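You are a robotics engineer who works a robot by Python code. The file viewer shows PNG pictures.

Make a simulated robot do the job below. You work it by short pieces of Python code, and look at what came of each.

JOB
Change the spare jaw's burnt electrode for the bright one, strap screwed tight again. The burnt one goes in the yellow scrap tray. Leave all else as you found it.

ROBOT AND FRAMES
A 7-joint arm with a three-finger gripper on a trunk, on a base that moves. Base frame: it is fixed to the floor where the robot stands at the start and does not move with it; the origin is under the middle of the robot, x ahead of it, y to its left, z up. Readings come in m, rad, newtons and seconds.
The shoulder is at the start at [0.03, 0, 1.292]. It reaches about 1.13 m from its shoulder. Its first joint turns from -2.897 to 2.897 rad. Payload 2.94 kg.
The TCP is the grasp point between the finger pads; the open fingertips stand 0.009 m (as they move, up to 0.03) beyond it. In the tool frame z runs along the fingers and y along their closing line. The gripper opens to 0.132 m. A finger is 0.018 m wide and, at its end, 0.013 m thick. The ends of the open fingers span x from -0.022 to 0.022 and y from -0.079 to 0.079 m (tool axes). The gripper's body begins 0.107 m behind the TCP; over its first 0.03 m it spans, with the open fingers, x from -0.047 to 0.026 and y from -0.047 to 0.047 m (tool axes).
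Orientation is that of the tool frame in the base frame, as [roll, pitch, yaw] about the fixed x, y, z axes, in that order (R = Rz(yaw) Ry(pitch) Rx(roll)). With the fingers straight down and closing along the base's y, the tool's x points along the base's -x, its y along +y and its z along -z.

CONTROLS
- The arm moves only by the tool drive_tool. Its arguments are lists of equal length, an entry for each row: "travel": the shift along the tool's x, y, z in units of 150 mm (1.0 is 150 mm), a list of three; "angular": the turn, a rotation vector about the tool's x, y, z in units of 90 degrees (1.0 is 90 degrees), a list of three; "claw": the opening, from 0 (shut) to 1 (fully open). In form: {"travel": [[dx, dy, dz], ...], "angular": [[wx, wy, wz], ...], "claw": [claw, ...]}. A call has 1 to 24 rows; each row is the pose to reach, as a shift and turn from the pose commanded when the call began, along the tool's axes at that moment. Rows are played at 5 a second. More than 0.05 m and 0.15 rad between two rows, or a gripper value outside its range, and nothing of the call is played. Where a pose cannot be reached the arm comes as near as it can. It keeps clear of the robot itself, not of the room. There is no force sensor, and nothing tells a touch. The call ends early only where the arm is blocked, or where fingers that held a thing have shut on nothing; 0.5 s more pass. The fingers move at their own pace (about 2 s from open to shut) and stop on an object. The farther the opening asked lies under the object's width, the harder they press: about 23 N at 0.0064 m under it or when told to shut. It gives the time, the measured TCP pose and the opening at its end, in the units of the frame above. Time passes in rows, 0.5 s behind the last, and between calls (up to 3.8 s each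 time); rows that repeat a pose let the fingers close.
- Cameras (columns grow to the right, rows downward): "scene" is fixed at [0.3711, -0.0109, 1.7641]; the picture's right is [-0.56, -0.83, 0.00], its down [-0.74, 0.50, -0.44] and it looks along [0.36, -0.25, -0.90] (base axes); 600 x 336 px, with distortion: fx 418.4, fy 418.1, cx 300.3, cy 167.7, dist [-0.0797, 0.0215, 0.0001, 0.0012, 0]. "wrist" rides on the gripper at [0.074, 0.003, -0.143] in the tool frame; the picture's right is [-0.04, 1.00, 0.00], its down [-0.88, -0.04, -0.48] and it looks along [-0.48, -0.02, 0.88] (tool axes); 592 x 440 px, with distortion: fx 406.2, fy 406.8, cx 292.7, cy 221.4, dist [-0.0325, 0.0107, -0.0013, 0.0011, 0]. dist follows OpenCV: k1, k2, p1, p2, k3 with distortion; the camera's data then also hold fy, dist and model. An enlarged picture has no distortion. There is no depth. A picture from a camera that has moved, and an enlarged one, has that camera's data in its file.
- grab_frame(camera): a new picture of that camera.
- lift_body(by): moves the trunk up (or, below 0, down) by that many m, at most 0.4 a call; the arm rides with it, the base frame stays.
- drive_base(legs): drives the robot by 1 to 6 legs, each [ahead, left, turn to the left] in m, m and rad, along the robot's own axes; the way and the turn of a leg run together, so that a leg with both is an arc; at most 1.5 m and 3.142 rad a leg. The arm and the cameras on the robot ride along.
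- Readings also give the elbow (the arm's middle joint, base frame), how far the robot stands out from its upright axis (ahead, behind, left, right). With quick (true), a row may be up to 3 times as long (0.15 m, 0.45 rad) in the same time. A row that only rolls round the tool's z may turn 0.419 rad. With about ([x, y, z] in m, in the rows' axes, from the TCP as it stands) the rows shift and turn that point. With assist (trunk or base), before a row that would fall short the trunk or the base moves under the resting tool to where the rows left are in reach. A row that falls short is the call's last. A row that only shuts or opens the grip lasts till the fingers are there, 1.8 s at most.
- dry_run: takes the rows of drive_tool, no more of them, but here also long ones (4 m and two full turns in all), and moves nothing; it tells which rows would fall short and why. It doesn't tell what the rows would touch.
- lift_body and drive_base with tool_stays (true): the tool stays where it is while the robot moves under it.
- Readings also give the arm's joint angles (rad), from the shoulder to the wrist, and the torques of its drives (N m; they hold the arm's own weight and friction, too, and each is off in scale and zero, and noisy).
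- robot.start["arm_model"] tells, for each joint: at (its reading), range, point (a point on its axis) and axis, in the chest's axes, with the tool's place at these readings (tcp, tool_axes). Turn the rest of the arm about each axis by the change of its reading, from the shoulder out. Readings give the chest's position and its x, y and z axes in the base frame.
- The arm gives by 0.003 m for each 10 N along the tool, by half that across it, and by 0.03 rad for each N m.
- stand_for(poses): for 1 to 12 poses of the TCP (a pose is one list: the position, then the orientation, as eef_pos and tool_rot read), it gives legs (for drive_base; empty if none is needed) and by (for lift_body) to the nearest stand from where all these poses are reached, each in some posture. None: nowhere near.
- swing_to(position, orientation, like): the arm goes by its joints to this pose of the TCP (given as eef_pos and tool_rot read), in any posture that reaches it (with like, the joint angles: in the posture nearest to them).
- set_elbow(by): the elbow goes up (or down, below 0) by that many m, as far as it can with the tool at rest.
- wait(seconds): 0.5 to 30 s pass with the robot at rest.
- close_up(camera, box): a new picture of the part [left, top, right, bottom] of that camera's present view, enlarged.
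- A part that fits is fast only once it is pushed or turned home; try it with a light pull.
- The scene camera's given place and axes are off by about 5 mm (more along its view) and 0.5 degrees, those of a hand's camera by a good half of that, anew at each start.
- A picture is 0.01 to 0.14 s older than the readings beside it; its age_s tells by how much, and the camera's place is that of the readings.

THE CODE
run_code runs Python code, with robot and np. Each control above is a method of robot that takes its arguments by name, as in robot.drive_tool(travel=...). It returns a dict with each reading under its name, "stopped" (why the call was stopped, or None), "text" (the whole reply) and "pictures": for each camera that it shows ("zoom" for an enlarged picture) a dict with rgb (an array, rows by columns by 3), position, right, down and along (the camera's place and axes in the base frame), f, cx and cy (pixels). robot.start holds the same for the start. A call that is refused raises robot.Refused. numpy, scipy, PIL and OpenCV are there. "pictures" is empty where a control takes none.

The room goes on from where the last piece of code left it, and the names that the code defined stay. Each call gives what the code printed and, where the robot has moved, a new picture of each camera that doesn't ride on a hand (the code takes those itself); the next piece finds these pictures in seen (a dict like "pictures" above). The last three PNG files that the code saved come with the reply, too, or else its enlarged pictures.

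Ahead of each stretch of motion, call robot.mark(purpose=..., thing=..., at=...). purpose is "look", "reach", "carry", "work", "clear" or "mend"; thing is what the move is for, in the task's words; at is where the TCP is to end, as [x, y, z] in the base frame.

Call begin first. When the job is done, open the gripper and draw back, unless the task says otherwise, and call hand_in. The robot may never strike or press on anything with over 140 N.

Request:
begin()

```text
The code runs in /workdir/runs/start0.
time: 0.0
eef_pos: [0.3849, -0.3655, 1.0681]
tool_rot: [3.141, -0.003, -3.141]
gripper_width: 0.132
joint angles: [0.803, 0.234, 0.487, 1.796, 0.002, 0.621, -0.803]
joint torques: [0.38, -19.87, -14.61, -8.21, 0.16, -0.17, -0.31]
elbow: [0.1896, -0.1683, 1.6528]
trunk travel left (down, up): [-0.356, 0.184]
robot x, y, heading: [-0.0026, -0.0033, 0.003]
stands out: [0.452, 0.27, 0.27, 0.454]
chest position: [0.0035, -0.0026, 1.2912]
chest axes: [[1.0, 0.0, -0.0032], [0.0, 1.0, 0.0018], [0.0032, -0.0018, 1.0]]
at 0 s; pictures: scene
```

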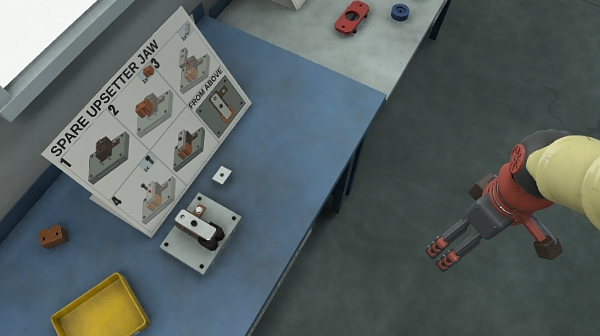

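```python
from PIL import Image
import cv2
print(robot.start.keys())
print(robot.start['text'])
print(robot.start['arm_model'])
def save(p,name):
    Image.fromarray(p['rgb']).save(name)
r=robot.close_up(camera='scene',box=[30,0,270,240]); save(r['pictures']['zoom'],'a.png'); print(r['pictures']['zoom']['rgb'].shape, r['text'])
r=robot.close_up(camera='scene',box=[150,160,260,280]); save(r['pictures']['zoom'],'b.png')
r=robot.close_up(camera='scene',box=[20,205,90,275]); save(r['pictures']['zoom'],'c.png')
```

```text
dict_keys(['stopped', 'text', 'time', 'eef_pos', 'tool_rot', 'gripper_width', 'joint angles', 'joint torques', 'elbow', 'trunk travel left (down, up)', 'robot x, y, heading', 'stands out', 'chest position', 'chest axes', 'pictures', 'arm_model'])
time: 0.0
eef_pos: [0.3849, -0.3655, 1.0681]
tool_rot: [3.141, -0.003, -3.141]
gripper_width: 0.132
joint angles: [0.803, 0.234, 0.487, 1.796, 0.002, 0.621, -0.803]
joint torques: [0.38, -19.87, -14.61, -8.21, 0.16, -0.17, -0.31]
elbow: [0.1896, -0.1683, 1.6528]
trunk travel left (down, up): [-0.356, 0.184]
robot x, y, heading: [-0.0026, -0.0033, 0.003]
stands out: [0.452, 0.27, 0.27, 0.454]
chest position: [0.0035, -0.0026, 1.2912]
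chest axes: [[1.0, 0.0, -0.0032], [0.0, 1.0, 0.0018], [0.0032, -0.0018, 1.0]]
{'at': [0.8025, 0.23457, 0.48712, 1.79647, 0.0014, 0.62116, -0.80372], 'range': [[-2.86234, 2.86234], [-1.46608, 2.05949], [-0.45379, 1.65806], [0.03491, 2.56563], [-2.86234, 2.86234], [-2.00713, 2.00713], [-3.00197, 3.00197]], 'point': [[0.0264, 0.0021, -0.1768], [0.0258, 0.0024, 0.0012], [0.0612, -0.0346, 0.2188], [0.1851, -0.163, 0.3598], [0.2624, -0.2429, 0.2773], [0.3771, -0.3612, 0.05], [0.3775, -0.3614, -0.02]], 'axis': [[0.0032, -0.0018, -1.0], [0.7191, 0.6949, 0.001], [0.7191, 0.6949, 0.001], [0.7191, 0.6949, 0.001], [0.4084, -0.4213, -0.8098], [0.7199, 0.6941, 0.0019], [0.0054, -0.0029, -1.0]], 'slides': [False, False, False, False, False, False, False], 'tcp': [0.3785, -0.3619, -0.218], 'tool_axes': [[-1.0, 0.0, -0.0054], [0.0, 1.0, -0.0029], [0.0054, -0.0029, -1.0]]}
(332, 600, 3) 1.33 times; it has an f, cx and cy of its own
at 0 s; pictures: a.png, b.png, c.png
```

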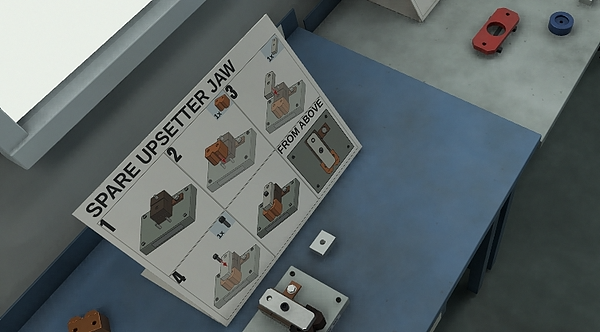

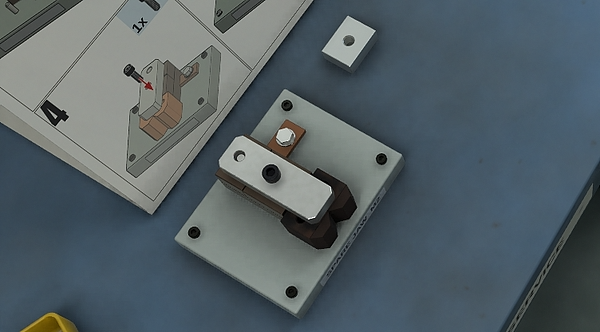

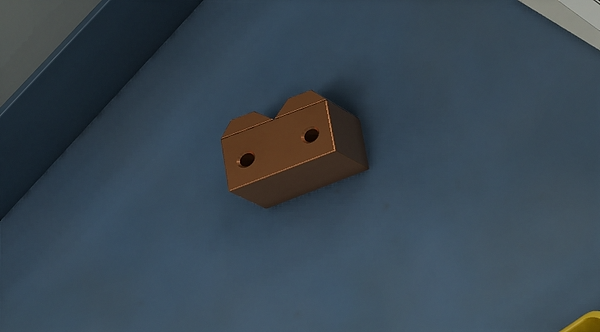

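```python
def zoom(cam,box,name=None,scale=1):
    r=robot.close_up(camera=cam,box=box); p=r['pictures']['zoom']
    if name:
        im=Image.fromarray(p['rgb'])
        if scale!=1: im=im.resize((int(im.width*scale),int(im.height*scale)),Image.LANCZOS)
        im.save(name)
    return p
p=zoom('scene',[70,110,180,190],'a.png',2)
p=zoom('scene',[110,55,210,135],'b.png',2)
p=zoom('scene',[160,15,260,95],'c.png',2)
print({k:v for k,v in p.items() if k!='rgb'})
```

```text
{'position': array([ 0.3711, -0.0109,  1.7641]), 'right': array([-0.5611, -0.8277,  0.    ]), 'down': array([-0.7444,  0.5046, -0.4373]), 'along': array([ 0.362 , -0.2454, -0.8993]), 'f': 1674.8, 'cx': 667.6, 'cy': 623.9, 'age_s': 0.056}
at 0 s; pictures: a.png, b.png, c.png
```

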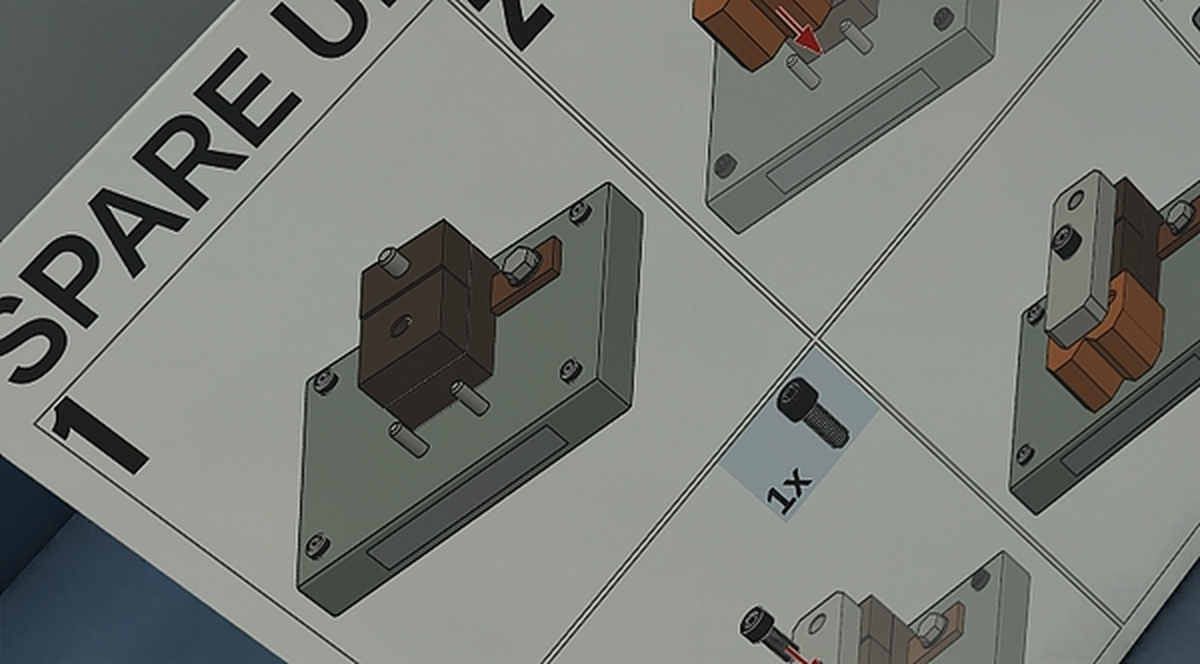

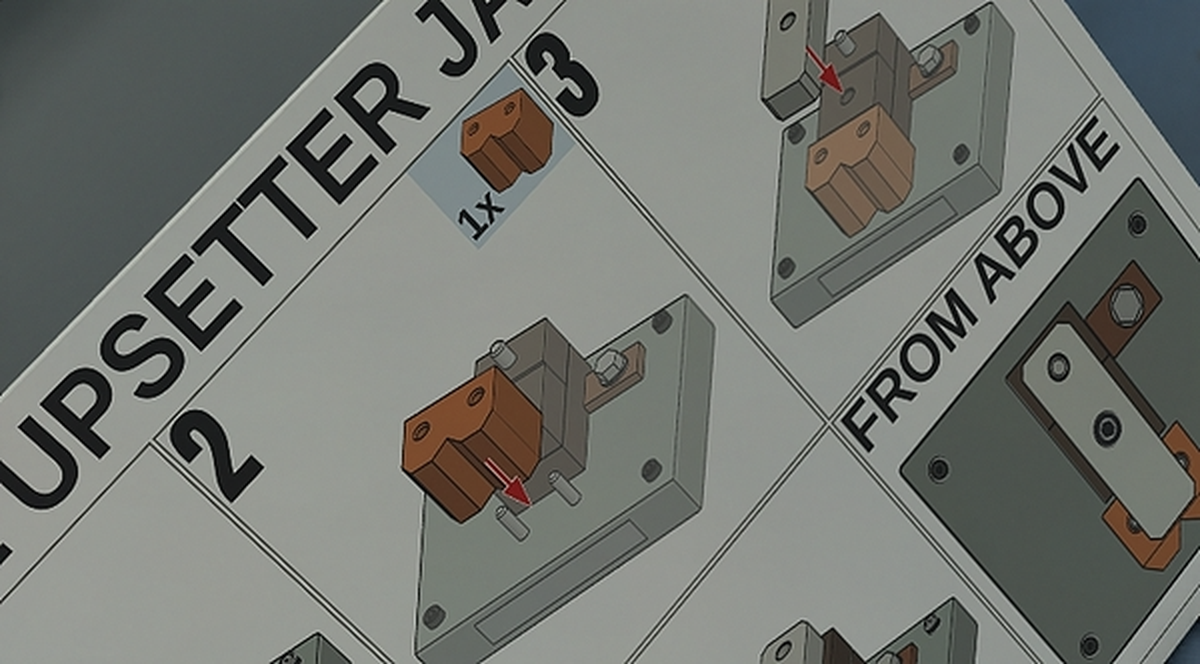

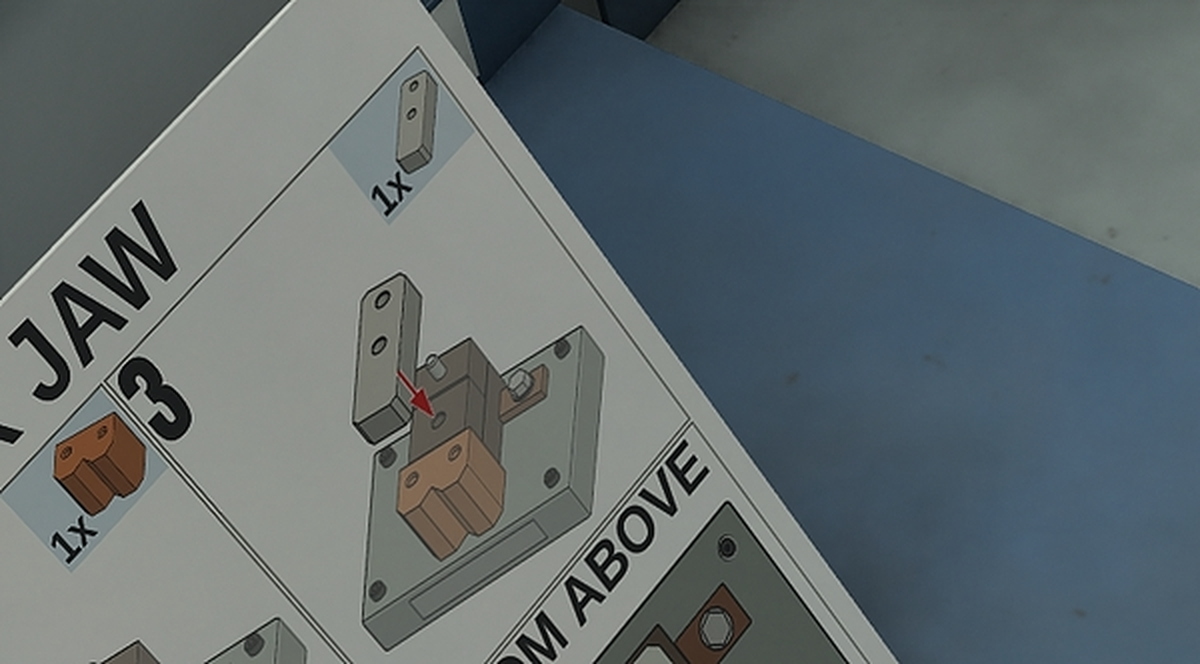

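```python
p=zoom('scene',[115,145,215,230],'a.png',2)
p=zoom('scene',[170,75,270,145],'b.png',2)
p=zoom('scene',[150,195,250,251],'c.png',2)
```

```text
at 0 s; pictures: a.png, b.png, c.png
```

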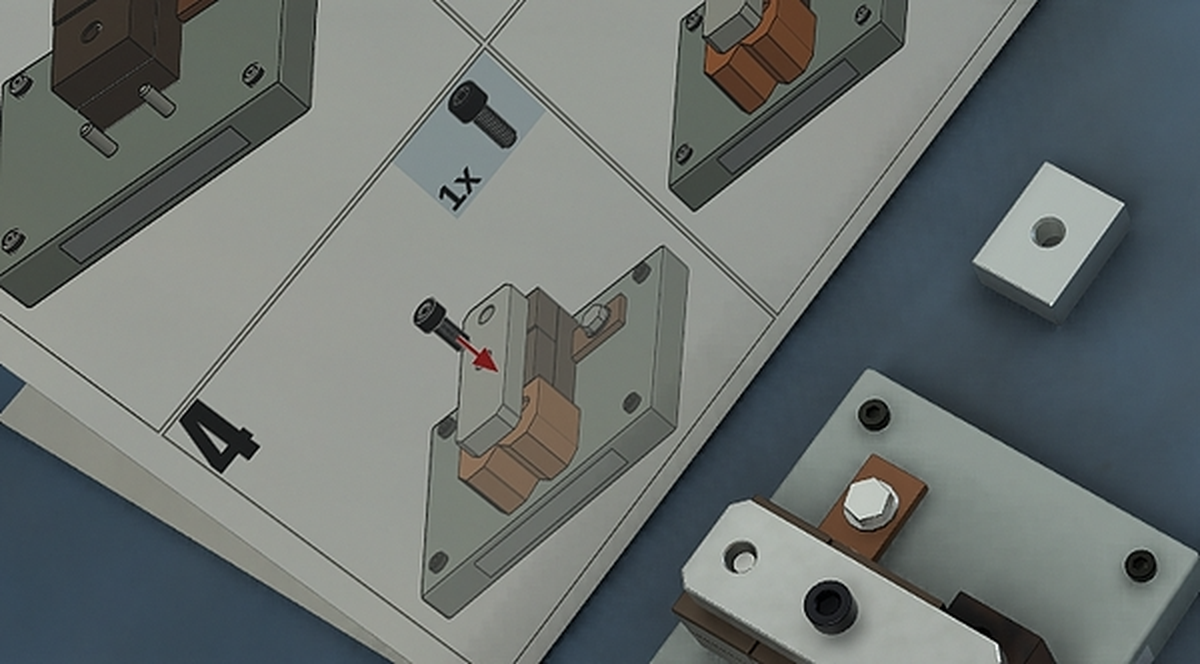

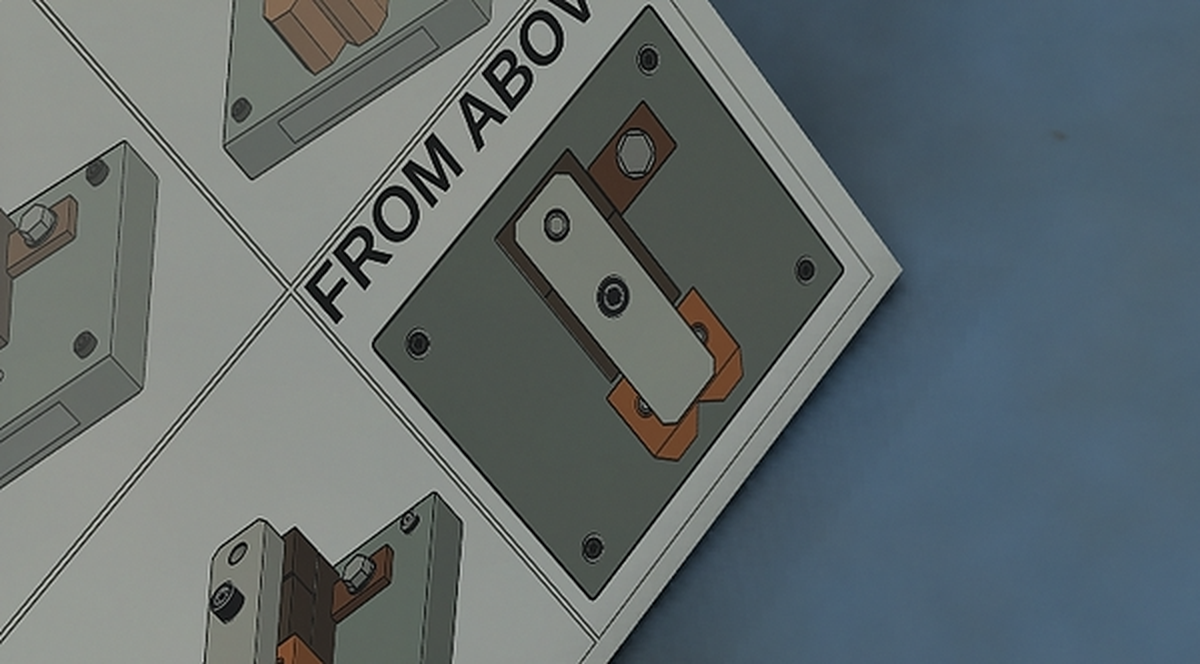

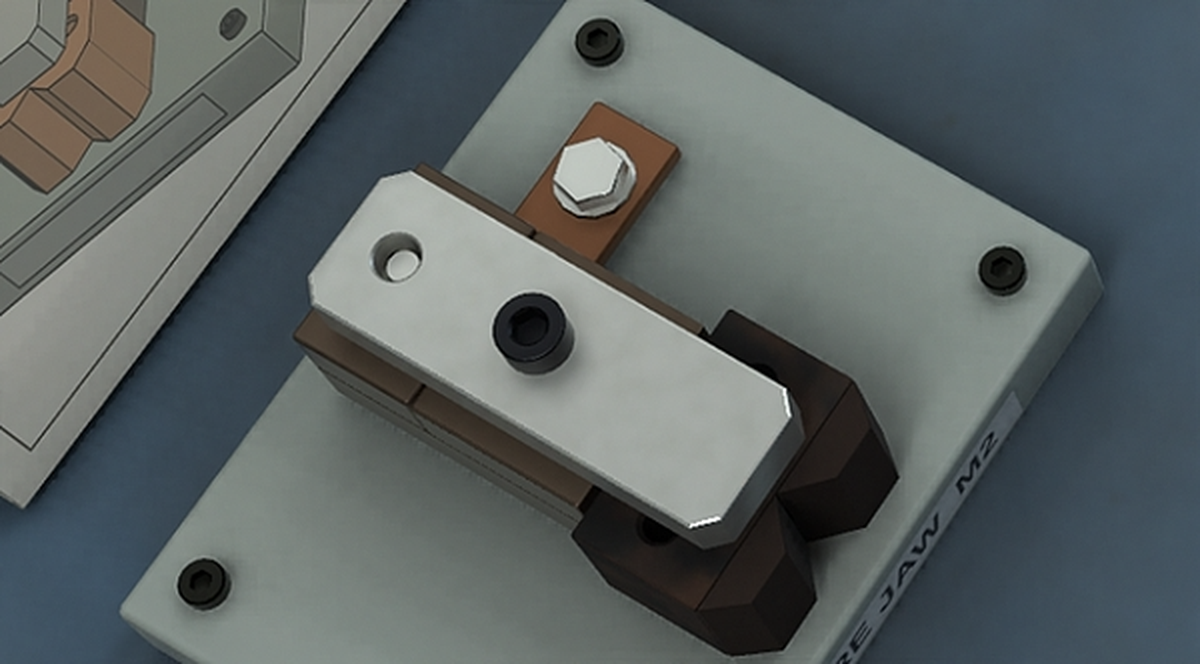

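```python
r=robot.grab_frame(camera='wrist'); W0=r['pictures']['wrist']; save(W0,'a.png'); print({k:v for k,v in W0.items() if k!='rgb'})
r=robot.grab_frame(camera='scene'); S0=r['pictures']['scene']; print({k:v for k,v in S0.items() if k!='rgb'})
Image.fromarray(S0['rgb']).resize((1500,840),Image.LANCZOS).save('b.png')
p=zoom('scene',[0,168,300,336],'c.png',2)
```

```text
{'position': array([ 0.3133, -0.364 ,  1.2111]), 'right': array([4.430e-02, 9.991e-01, 9.000e-04]), 'down': array([ 0.8794, -0.0395,  0.4746]), 'along': array([ 0.4742, -0.0202, -0.8802]), 'f': 406.2, 'cx': 292.7, 'cy': 221.4, 'fy': 406.8, 'dist': array([-0.0325,  0.0107, -0.0013,  0.0011,  0.    ]), 'model': 'radial', 'age_s': 0.03}
{'position': array([ 0.3711, -0.0109,  1.7641]), 'right': array([-0.5611, -0.8277,  0.    ]), 'down': array([-0.7444,  0.5046, -0.4373]), 'along': array([ 0.362 , -0.2454, -0.8993]), 'f': 418.4, 'cx': 300.3, 'cy': 167.7, 'fy': 418.1, 'dist': array([-0.0797,  0.0215,  0.0001,  0.0012,  0.    ]), 'model': 'radial', 'age_s': 0.056}
at 0 s; pictures: a.png, b.png, c.png
```

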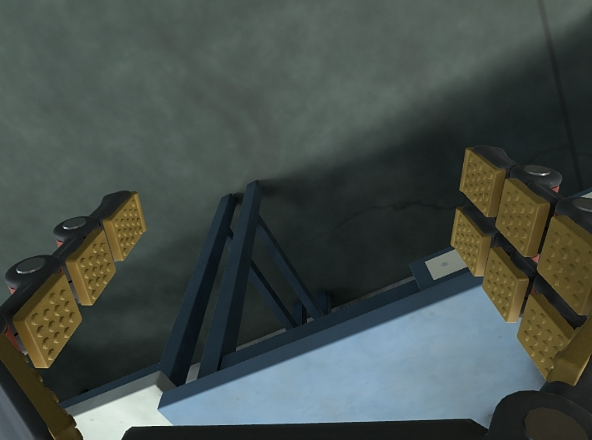

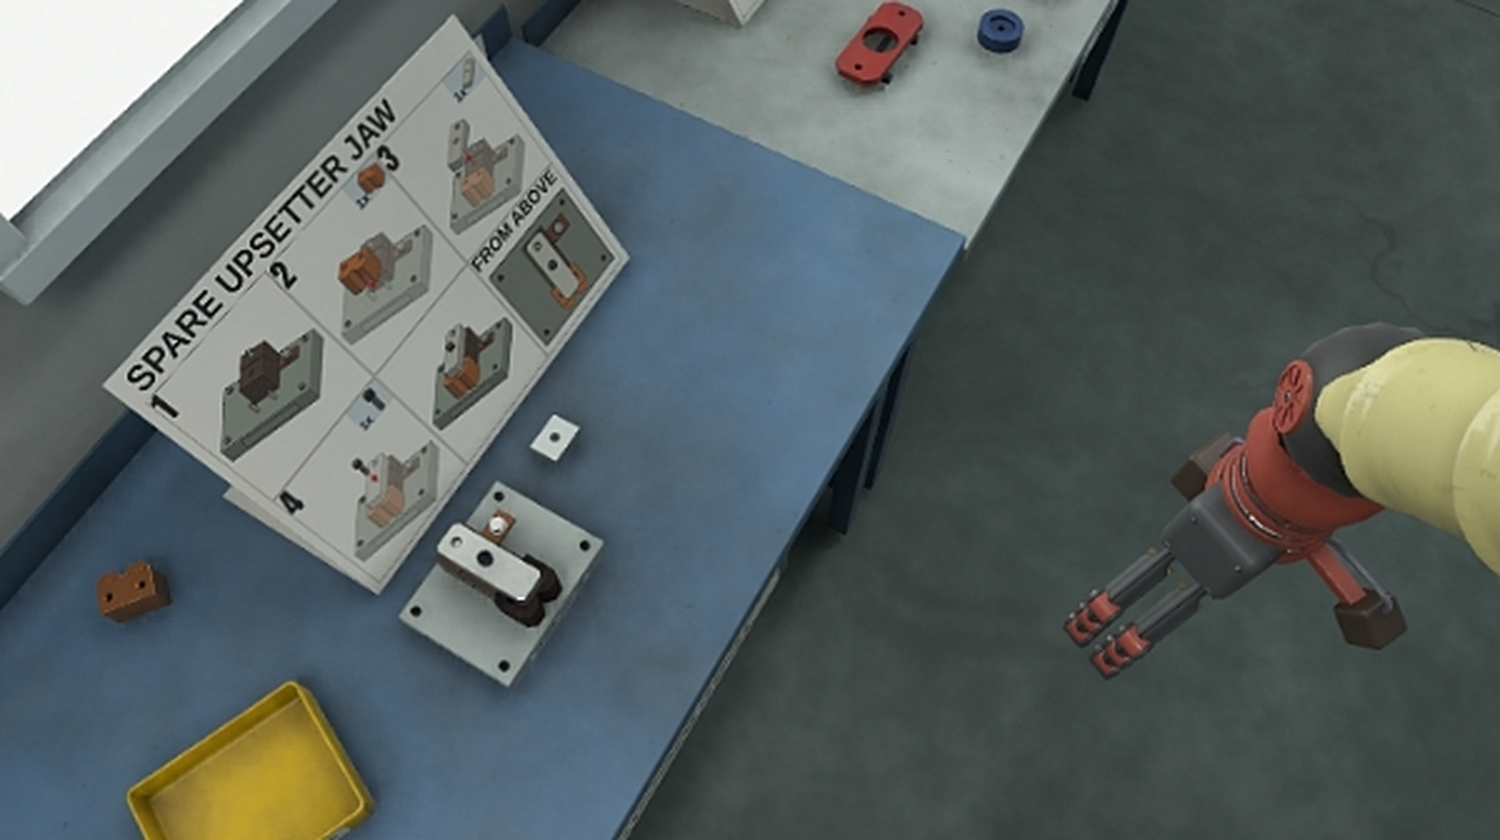

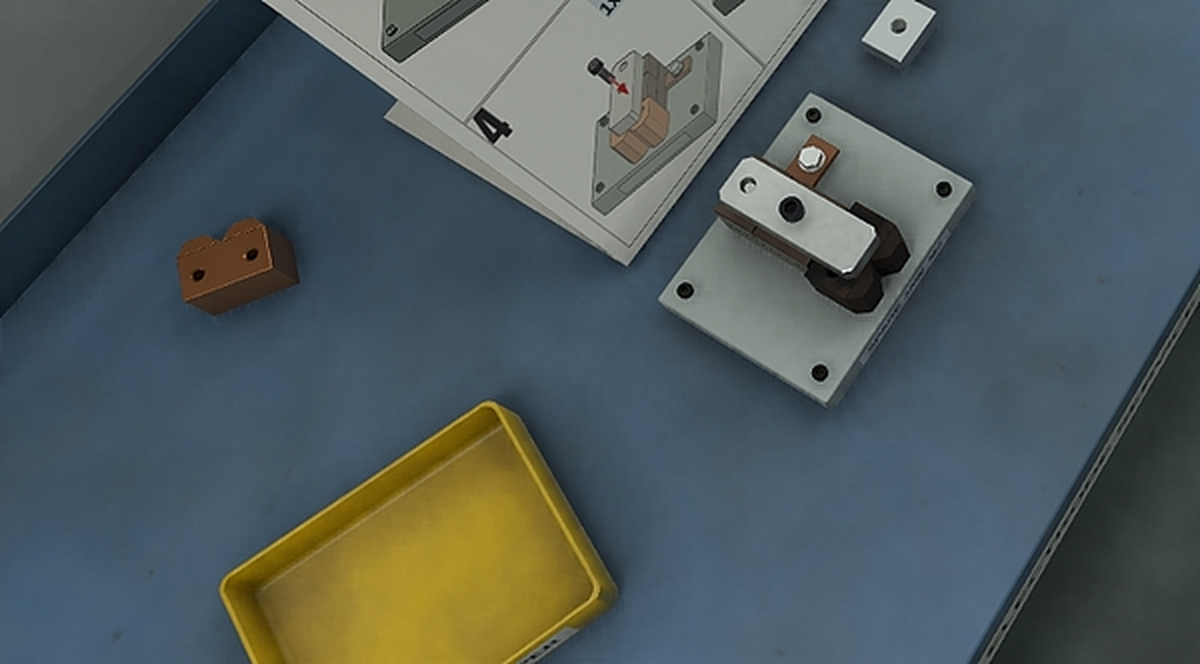

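```python
from scipy.spatial.transform import Rotation as Rot
def ray(p,u,v):
    fx=p['f']; fy=p.get('fy',fx)
    if p.get('dist') is not None:
        K=np.array([[fx,0,p['cx']],[0,fy,p['cy']],[0,0,1]])
        x,y=cv2.undistortPoints(np.array([[[u,v]]],float),K,np.array(p['dist'],float))[0,0]
    else:
        x=(u-p['cx'])/fx; y=(v-p['cy'])/fy
    d=x*np.array(p['right'])+y*np.array(p['down'])+np.array(p['along'])
    return np.array(p['position']),d/np.linalg.norm(d)
def onz(p,u,v,z):
    o,d=ray(p,u,v); return o+d*(z-o[2])/d[2]
def proj(p,X):
    X=np.atleast_2d(X)-np.array(p['position'])
    R=np.array([p['right'],p['down'],p['along']]); Xc=X@R.T
    fx=p['f']; fy=p.get('fy',fx)
    K=np.array([[fx,0,p['cx']],[0,fy,p['cy']],[0,0,1]])
    dist=np.array(p['dist'],float) if p.get('dist') is not None else np.zeros(5)
    return cv2.projectPoints(Xc.reshape(-1,1,3),np.zeros(3),np.zeros(3),K,dist)[0].reshape(-1,2)
def tri(rays):
    A=np.zeros((3,3));b=np.zeros(3)
    for o,d in rays:
        M=np.eye(3)-np.outer(d,d);A+=M;b+=M@o
    X=np.linalg.solve(A,b)
    return X,[float(np.linalg.norm(np.cross(X-o,d))) for o,d in rays]
np.set_printoptions(precision=4,suppress=True,linewidth=160)
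pa=zoom('scene',[335,67,435,123],'a.png',2)
pb=zoom('wrist',[110,362,210,436],'b.png',2)
pc=zoom('scene',[400,130,600,290],'c.png',2)
print(pb['rgb'].shape)
print(tri([ray(S0,385,94.5),ray(W0,159,408)]))
```

```text
(444, 592, 3)
(array([ 0.7936, -0.5705,  0.8464]), [0.001064891873044257, 0.0010648918730442579])
at 0 s; pictures: a.png, b.png, c.png
```

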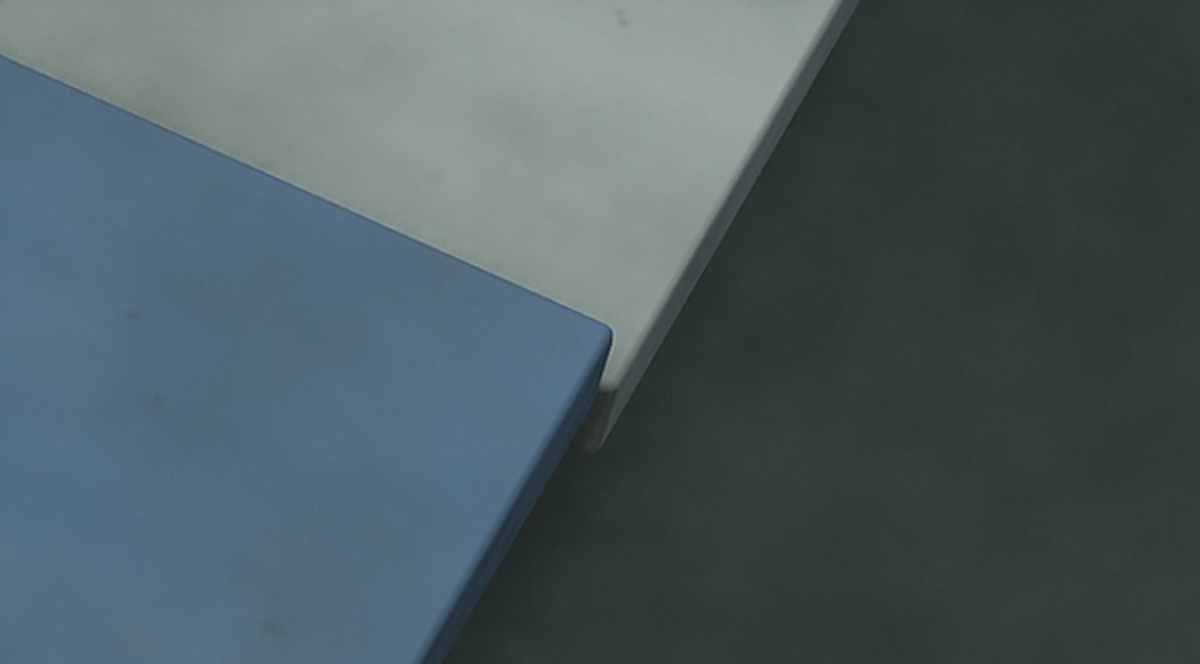

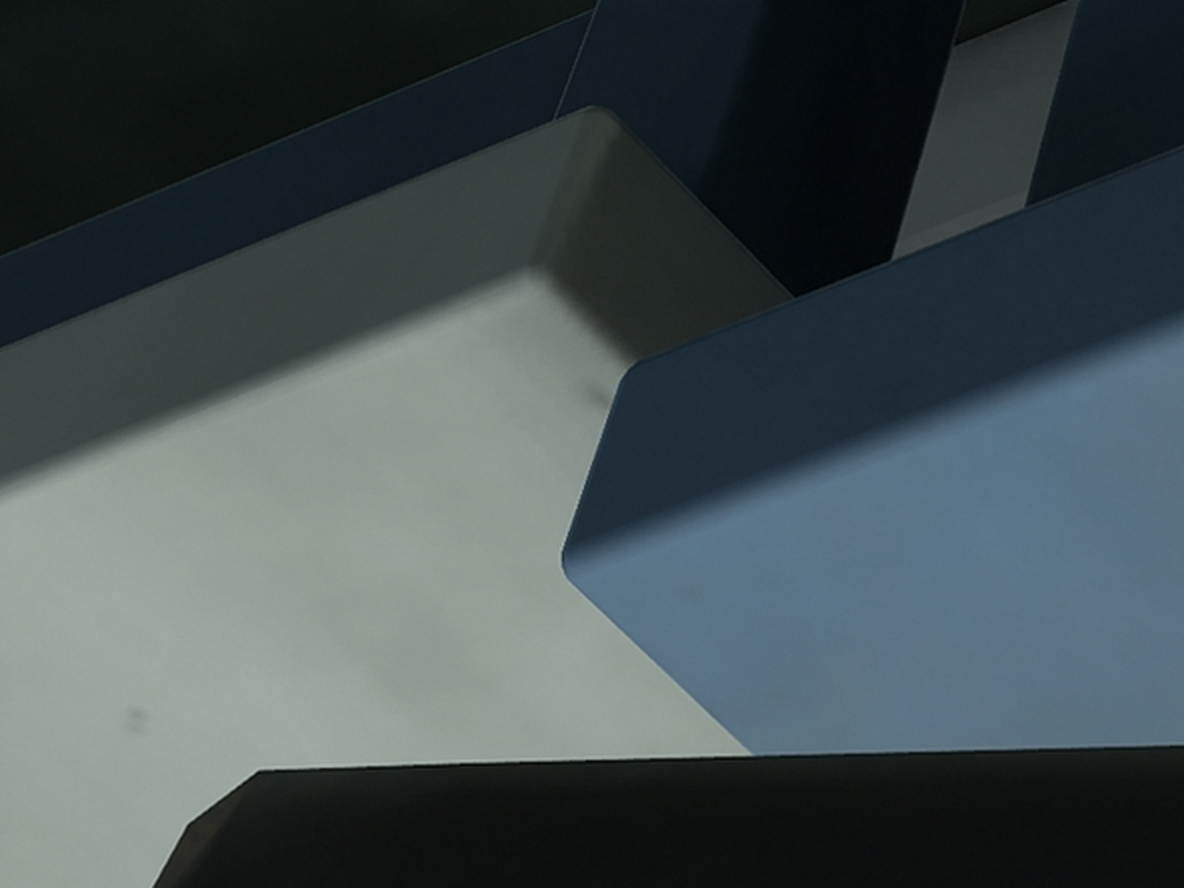

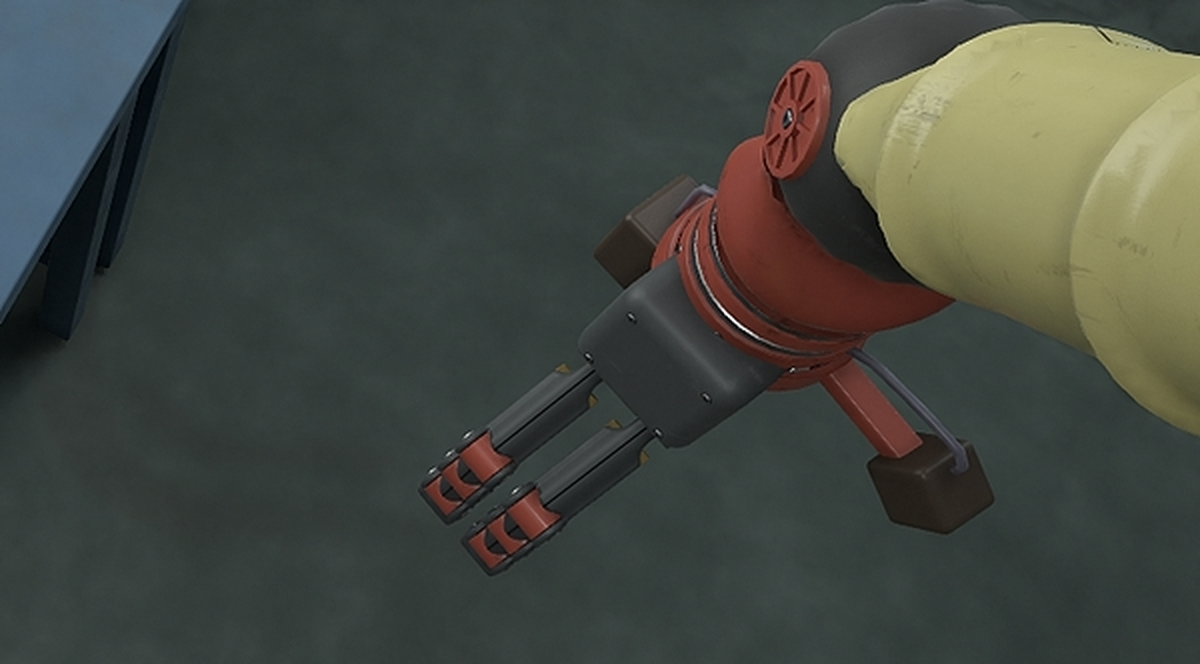

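```python
print(tri([ray(pa,612/2,326/2),ray(pb,558/2,568/2)]))
print(tri([ray(pa,622/2,20/2),ray(pb,135/2,718/2)]))
zt=0.847
pts={'screw':(194,223,zt+0.08),'holder':(222,175,zt+0.02),'bright':(51,236,zt+0.04),'tray':(100,312,zt+0.01),'trayc1':(117,273,zt+.03),'trayc2':(148,320,zt+.03),'trayc3':(51,318,zt+.03),
'plateA':(199,193,zt+.02),'plateB':(241,216,zt+.02),'plateC':(203,274,zt+.02),'plateD':(160,246,zt+.02),'sheetL':(152,238,zt),'sheetR':(252,103,zt),'sheetBack':(89,197,zt),'edge':(245,335,zt),'corner':(385,94.5,zt),'back':(0,243,zt),'back2':(205,16,zt)}
for k,(u,v,z) in pts.items(): print(k,onz(S0,u,v,z))
for z in (1.0,1.05,1.1,1.15): print(z,onz(S0,41,154,z),onz(S0,182,6,z))
for P in ([0.85,0.0,0.92],[1.05,0.27,0.88],[0.8,0.27,0.9]):
    print(robot.stand_for(poses=[P+[np.pi,0,np.pi]])['text'])
```

```text
(array([ 0.7897, -0.5709,  0.8519]), [0.0009248430857085317, 0.0009248430857085211])
(array([ 0.8834, -0.6627,  0.8023]), [0.0007107737147063926, 0.0007107737147063884])
screw [0.7264 0.0185 0.927 ]
holder [ 0.8205 -0.0911  0.867 ]
bright [0.8955 0.3033 0.887 ]
tray [0.6931 0.2829 0.857 ]
trayc1 [0.7409 0.2126 0.877 ]
trayc2 [0.6165 0.1983 0.877 ]
trayc3 [0.7315 0.3696 0.877 ]
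plateA [ 0.8104 -0.0236  0.867 ]
plateB [ 0.7068 -0.0763  0.867 ]
plateC [0.6396 0.0589 0.867 ]
plateD [0.7469 0.1092 0.867 ]
sheetL [0.7825 0.119  0.847 ]
sheetR [ 0.9696 -0.2622  0.847 ]
sheetBack [0.9609 0.204  0.847 ]
edge [0.4863 0.0492 0.847 ]
corner [ 0.7936 -0.5714  0.847 ]
back [0.9718 0.4282 0.847 ]
back2 [ 1.3228 -0.3087  0.847 ]
1.0 [1.0157 0.2199 1.    ] [ 1.23  -0.227  1.   ]
1.05 [0.9736 0.2048 1.05  ] [ 1.1738 -0.2128  1.05  ]
1.1 [0.9314 0.1897 1.1   ] [ 1.1176 -0.1987  1.1   ]
1.15 [0.8892 0.1746 1.15  ] [ 1.0614 -0.1845  1.15  ]
legs: [[0.15, 0.0, 0.0]]
by: 0.0
legs: [[0.375, 0.075, 0.0]]
by: 0.1
legs: [[0.15, 0.0, 0.0]]
by: 0.0
at 0 s; pictures: scene
```

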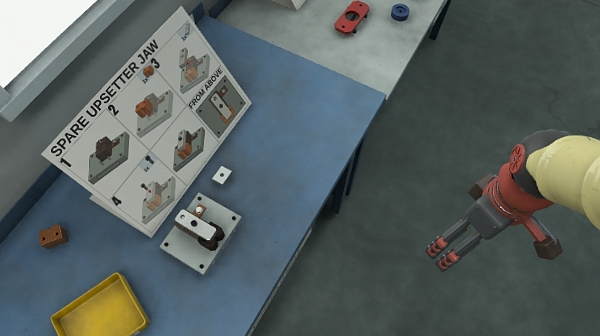

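```python
SZ={}
SZ['bright']=zoom('scene',[5,208,105,264],'a.png',2)
SZ['jaw']=zoom('scene',[150,195,250,251])
SZ['jaw2']=zoom('scene',[150,225,250,281],'b.png',2)
SZ['holder']=zoom('scene',[170,155,270,211],'c.png',2)
SZ['tray']=zoom('scene',[40,262,172,336])
poses=[[0.726,0.0185,0.95,np.pi,0,np.pi],[0.82,-0.09,0.9,np.pi,0,np.pi],[0.8955,0.303,0.88,np.pi,0,0],[0.8955,0.303,1.05,np.pi,0,0],[0.69,0.28,0.89,np.pi,0,np.pi]]
print(robot.stand_for(poses=poses)['text'])
```

```text
legs: [[0.225, 0.075, 0.0]]
by: 0.0
at 0 s; pictures: scene, a.png, b.png, c.png
```

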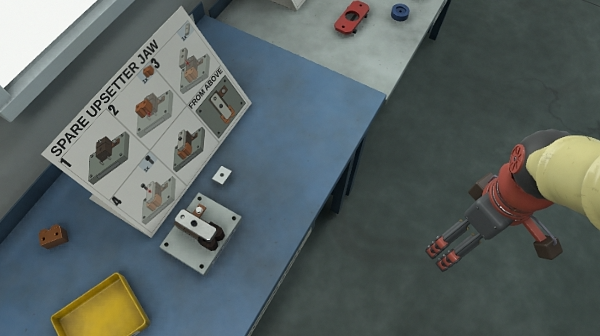

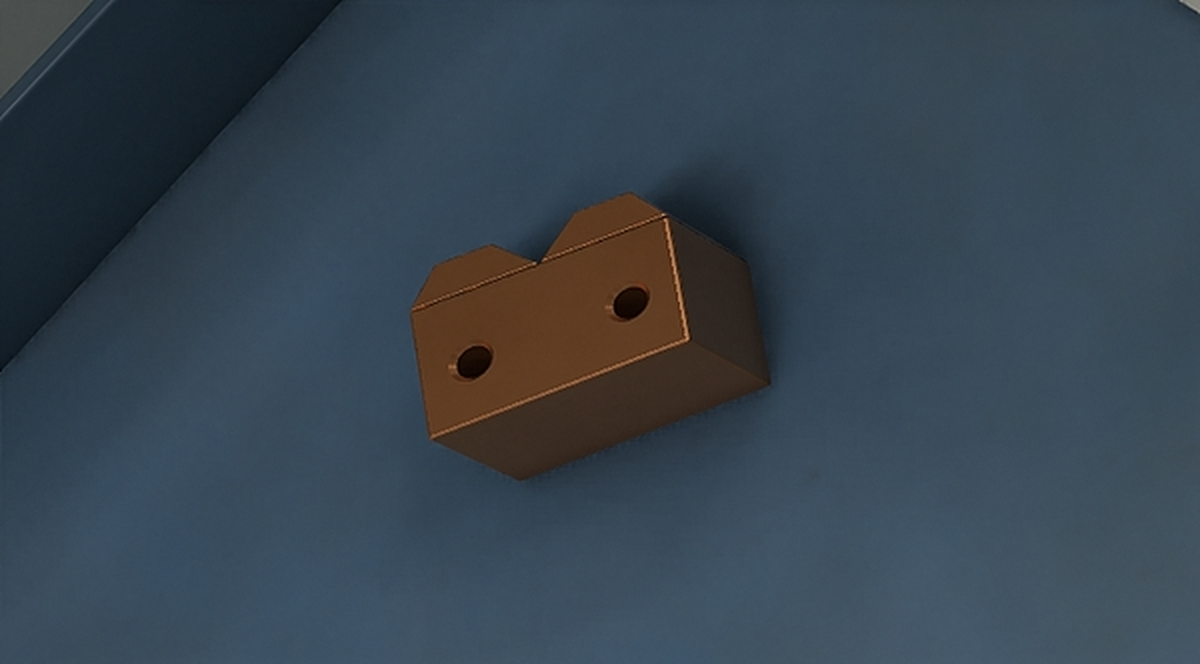

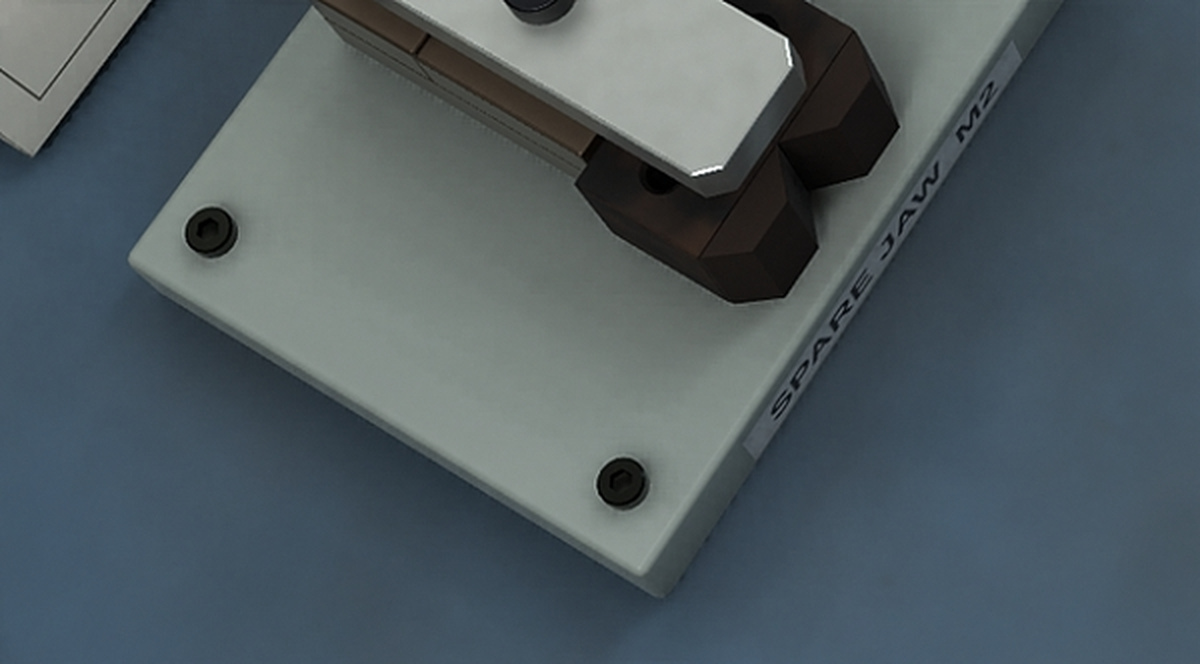

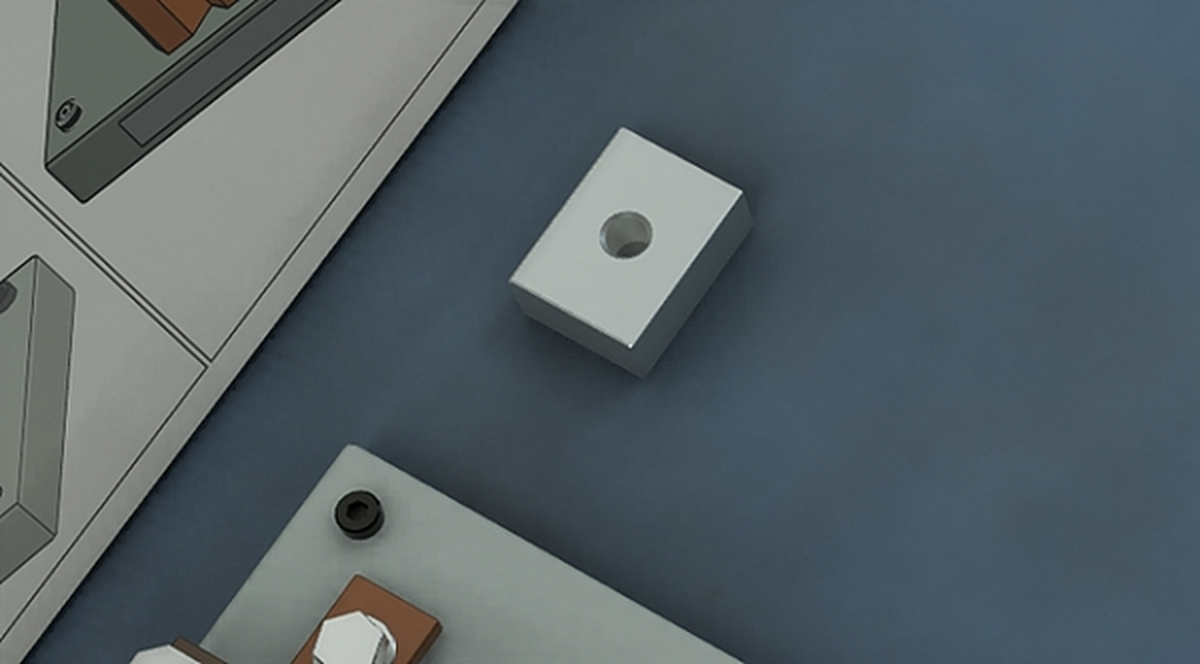

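```python
zt=0.850
def h2(u,v): return ((u+0.5)/2-0.5,(v+0.5)/2-0.5)
def height(p,top,bot,z0):
    B=onz(p,*h2(*bot),z0); o,d=ray(p,*h2(*top))
    s=np.dot(B[:2]-o[:2],d[:2])/np.dot(d[:2],d[:2]); T=o+s*d
    return T[2]-z0
p=SZ['bright']; he=height(p,(690,339),(771,383),zt); print('el h',he,height(p,(431,439),(520,481),zt))
E={k:onz(p,*h2(*uv),zt+he) for k,uv in dict(b1=(431,439),b2=(690,339),f1=(411,310),f2=(668,214),h1=(471,362),h2=(628,302),t1=(433,266),t2=(493,244),t3=(575,213),t4=(631,192)).items()}
print(E)
nr=np.linalg.norm
print('w',nr(E['b1']-E['b2']),'d',nr(E['b1']-E['f1']),'holes',nr(E['h1']-E['h2']),'ang of V dir',np.degrees(np.arctan2(*(E['b2']-E['b1'])[1::-1]))+90)
p=SZ['holder']; hh=height(p,(631,347),(642,379),zt); print('holder h',hh, onz(p,*h2(626,234),zt+hh), nr(onz(p,*h2(600,234),zt+hh)-onz(p,*h2(652,234),zt+hh)), nr(onz(p,*h2(510,281),zt+hh)-onz(p,*h2(631,347),zt+hh)),nr(onz(p,*h2(744,191),zt+hh)-onz(p,*h2(631,347),zt+hh)))
p=SZ['jaw2']; hp=height(p,(645,577),(663,600),zt); print('plate h',hp)
B=[onz(p,*h2(*uv),zt+hp+0.004) for uv in [(208,230),(621,481)]]; print(B,np.degrees(np.arctan2(*(B[0]-B[1])[1::-1])))
p=SZ['jaw']; print('burnt h',height(p,(696,609),(735,656),zt+hp))
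zs=zt+hp+he+0.012
print('strap',[onz(p,*h2(*uv),zs) for uv in [(312,305),(690,527),(412,171),(785,388)]], 'screw',onz(p,*h2(529,327),zs+0.008), nr(onz(p,*h2(493,327),zs+0.008)-onz(p,*h2(566,327),zs+0.008)))
AM=robot.start['arm_model']
def fk(q,chest_p=np.zeros(3),chest_R=np.eye(3)):
    R=np.eye(3);t=np.zeros(3)
    for i in range(7):
        a=np.array(AM['axis'][i]);a/=nr(a);pt=np.array(AM['point'][i])
        Ri=Rot.from_rotvec(a*(q[i]-AM['at'][i])).as_matrix()
        t=t+R@(pt-Ri@pt);R=R@Ri
    return chest_p+chest_R@(R@np.array(AM['tcp'])+t), chest_R@R@np.array(AM['tool_axes']).T
print(fk(robot.start['joint angles'],np.array(robot.start['chest position']),np.array(robot.start['chest axes']).T))
from scipy.optimize import least_squares
lo,hi=np.array(AM['range']).T
def Rdown(yaw): return Rot.from_euler('xyz',[np.pi,0,yaw]).as_matrix()
def ik(P,R,cp,q0):
    def f(q):
        p,r=fk(q,cp); return np.r_[p-P,0.3*Rot.from_matrix(r@R.T).as_rotvec(),1e-4*(q-q0)]
    s=least_squares(f,np.clip(q0,lo+1e-3,hi-1e-3),bounds=(lo,hi)); return s.x,nr(s.fun[:6])
q0=np.array([0,0.5,0.5,1.2,0,0.9,0])
for b in ([0.15,0],[0.17,0.0],[0.14,0.07],[0.12,0.12]):
    for P in ([0.8955,0.303,0.89],[0.8955,0.303,1.0],[0.82,-0.09,0.9],[0.82,-0.09,1.0],[0.726,0.0185,0.95],[0.726,0.0185,1.05]):
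        print(b,P,ik(np.array(P),Rdown(np.pi),np.array([b[0],b[1],1.291]),q0))
```

```text
el h 0.03130905276759188 0.031247984743658086
{'b1': array([0.8914, 0.3341, 0.8813]), 'b2': array([0.8825, 0.2852, 0.8813]), 'f1': array([0.9192, 0.3288, 0.8813]), 'f2': array([0.9099, 0.2799, 0.8813]), 'h1': array([0.9022, 0.3225, 0.8813]), 'h2': array([0.8967, 0.2927, 0.8813]), 't1': array([0.9257, 0.3223, 0.8813]), 't2': array([0.9234, 0.3109, 0.8813]), 't3': array([0.9205, 0.2952, 0.8813]), 't4': array([0.9185, 0.2844, 0.8813])}
w 0.049686846517246766 d 0.028291119825950114 holes 0.030265892707118203 ang of V dir -10.319356206725601
holder h 0.015699313378505608 [ 0.822  -0.0913  0.8657] 0.010487535725507343 0.029289907070074776 0.03988170564697348
plate h 0.018462192526201626
[array([0.7407, 0.0953, 0.8725]), array([0.6548, 0.0531, 0.8725])] 26.19060273873428
burnt h 0.03427776976143493
strap [array([0.7601, 0.0507, 0.9118]), array([0.6842, 0.0133, 0.9118]), array([0.7732, 0.0235, 0.9118]), array([ 0.6974, -0.0136,  0.9118])] screw [0.7305 0.0194 0.9198] 0.013263962024696438
(array([ 0.3815, -0.3646,  1.0718]), array([[-1.    ,  0.0017,  0.0034],
       [ 0.0017,  1.    , -0.0018],
       [-0.0034, -0.0018, -1.    ]]))
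[0.15, 0] [0.8955, 0.303, 0.89] (array([-0.3961,  1.126 ,  0.3068,  0.8025,  0.0037,  0.9086,  0.3937]), np.float64(7.389237679908846e-08))
[0.15, 0] [0.8955, 0.303, 1.0] (array([-0.3956,  0.9508,  0.3151,  0.8632,  0.0034,  1.0148,  0.3938]), np.float64(6.3400109784572e-08))
[0.15, 0] [0.82, -0.09, 0.9] (array([ 0.1423,  0.7367,  0.5628,  1.2225,  0.0023,  0.623 , -0.1442]), np.float64(2.7595669127421874e-08))
[0.15, 0] [0.82, -0.09, 1.0] (array([ 0.1425,  0.5546,  0.5824,  1.2517,  0.0019,  0.7563, -0.144 ]), np.float64(1.4220934337628828e-08))
[0.15, 0] [0.726, 0.0185, 0.95] (array([-0.0294,  0.4267,  0.6926,  1.511 ,  0.0038,  0.5145,  0.0259]), np.float64(3.055132049331334e-08))
[0.15, 0] [0.726, 0.0185, 1.05] (array([-0.029 ,  0.2405,  0.6889,  1.5279,  0.003 ,  0.6875,  0.0267]), np.float64(4.232109443155513e-08))
[0.17, 0.0] [0.8955, 0.303, 0.89] (array([-0.4062,  1.0712,  0.3238,  0.8968,  0.0039,  0.8521,  0.4036]), np.float64(6.041576428945276e-08))
[0.17, 0.0] [0.8955, 0.303, 1.0] (array([-0.4058,  0.8795,  0.3716,  0.9213,  0.0035,  0.9715,  0.4037]), np.float64(4.818351805741827e-08))
[0.17, 0.0] [0.82, -0.09, 0.9] (array([ 0.1468,  0.6739,  0.631 ,  1.2463,  0.0023,  0.5939, -0.1488]), np.float64(1.9778913340735007e-08))
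[0.17, 0.0] [0.82, -0.09, 1.0] (array([ 0.147 ,  0.5121,  0.5967,  1.3157,  0.002 ,  0.7207, -0.1486]), np.float64(1.8763278645857854e-08))
[0.17, 0.0] [0.726, 0.0185, 0.95] (array([-0.0305,  0.3732,  0.7402,  1.542 ,  0.004 ,  0.4894,  0.0268]), np.float64(3.547754348288965e-08))
[0.17, 0.0] [0.726, 0.0185, 1.05] (array([-0.0301,  0.2014,  0.6975,  1.5863,  0.0031,  0.6596,  0.0276]), np.float64(3.19865546681848e-08))
[0.14, 0.07] [0.8955, 0.303, 0.89] (array([-0.3065,  1.0814,  0.3221,  0.8772,  0.0035,  0.8634,  0.3041]), np.float64(5.981089208885145e-08))
[0.14, 0.07] [0.8955, 0.303, 1.0] (array([-0.3061,  0.8861,  0.3803,  0.894 ,  0.0032,  0.9838,  0.3042]), np.float64(4.729300477119312e-08))
[0.14, 0.07] [0.82, -0.09, 0.9] (array([ 0.2432,  0.7821,  0.5499,  1.1395,  0.0016,  0.6736, -0.2445]), np.float64(2.4134851182795056e-08))
[0.14, 0.07] [0.82, -0.09, 1.0] (array([ 0.2434,  0.6274,  0.5189,  1.2079,  0.0014,  0.791 , -0.2444]), np.float64(1.9465057759725844e-08))
[0.14, 0.07] [0.726, 0.0185, 0.95] (array([ 0.0958,  0.4608,  0.6614,  1.4923,  0.0029,  0.5304, -0.0985]), np.float64(3.128222626523881e-08))
[0.14, 0.07] [0.726, 0.0185, 1.05] (array([ 0.0961,  0.2701,  0.6742,  1.4976,  0.0023,  0.7031, -0.0979]), np.float64(2.8135819729866115e-08))
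[0.12, 0.12] [0.8955, 0.303, 0.89] (array([-0.2367,  1.1002,  0.3129,  0.8507,  0.0032,  0.8805,  0.2346]), np.float64(6.289906337293646e-08))
[0.12, 0.12] [0.8955, 0.303, 1.0] (array([-0.2364,  0.8991,  0.388 ,  0.8549,  0.003 ,  1.0024,  0.2347]), np.float64(5.169576393974335e-08))
[0.12, 0.12] [0.82, -0.09, 0.9] (array([ 0.3051,  0.8871,  0.4463,  1.0792,  0.0011,  0.7326, -0.306 ]), np.float64(3.510282618177872e-08))
[0.12, 0.12] [0.82, -0.09, 1.0] (array([ 0.3052,  0.7092,  0.4829,  1.0974,  0.001 ,  0.8557, -0.306 ]), np.float64(2.6351732458977866e-08))
[0.12, 0.12] [0.726, 0.0185, 0.95] (array([ 0.1771,  0.5191,  0.624 ,  1.4293,  0.0022,  0.5727, -0.1791]), np.float64(2.8580684357104695e-08))
[0.12, 0.12] [0.726, 0.0185, 1.05] (array([ 0.1774,  0.331 ,  0.6482,  1.426 ,  0.0018,  0.7399, -0.1788]), np.float64(2.856563775320699e-08))
at 0 s; pictures: none, as the robot has not moved
```

```python
robot.mark(purpose='reach',thing='strap screw',at=[0.535,-0.365,1.068])
r=robot.drive_base(legs=[[0.155,0.0,0.0]]); print(r['text'])
last=r
g=robot.grab_frame(camera='wrist'); W1=g['pictures']['wrist']; save(W1,'a.png'); print(g['text']); print(g.keys())
```

```text
time: 2.3
eef_pos: [0.5425, -0.3672, 1.067]
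tool_rot: [3.14, -0.005, -3.141]
gripper_width: 0.132
joint angles: [0.801, 0.237, 0.487, 1.794, 0.0, 0.623, -0.803]
joint torques: [1.23, -20.48, -14.52, -8.02, 0.22, -0.23, -0.37]
elbow: [0.3486, -0.1642, 1.65]
trunk travel left (down, up): [-0.356, 0.184]
robot x, y, heading: [0.1551, 0.002, 0.0]
stands out: [0.454, 0.27, 0.27, 0.454]
chest position: [0.1609, -0.0022, 1.2905]
chest axes: [[1.0, -0.0001, -0.0038], [0.0001, 1.0, 0.0019], [0.0038, -0.0019, 1.0]]
taken
dict_keys(['stopped', 'text', 'taken', 'pictures'])
at 2 s; pictures: scene, a.png
```

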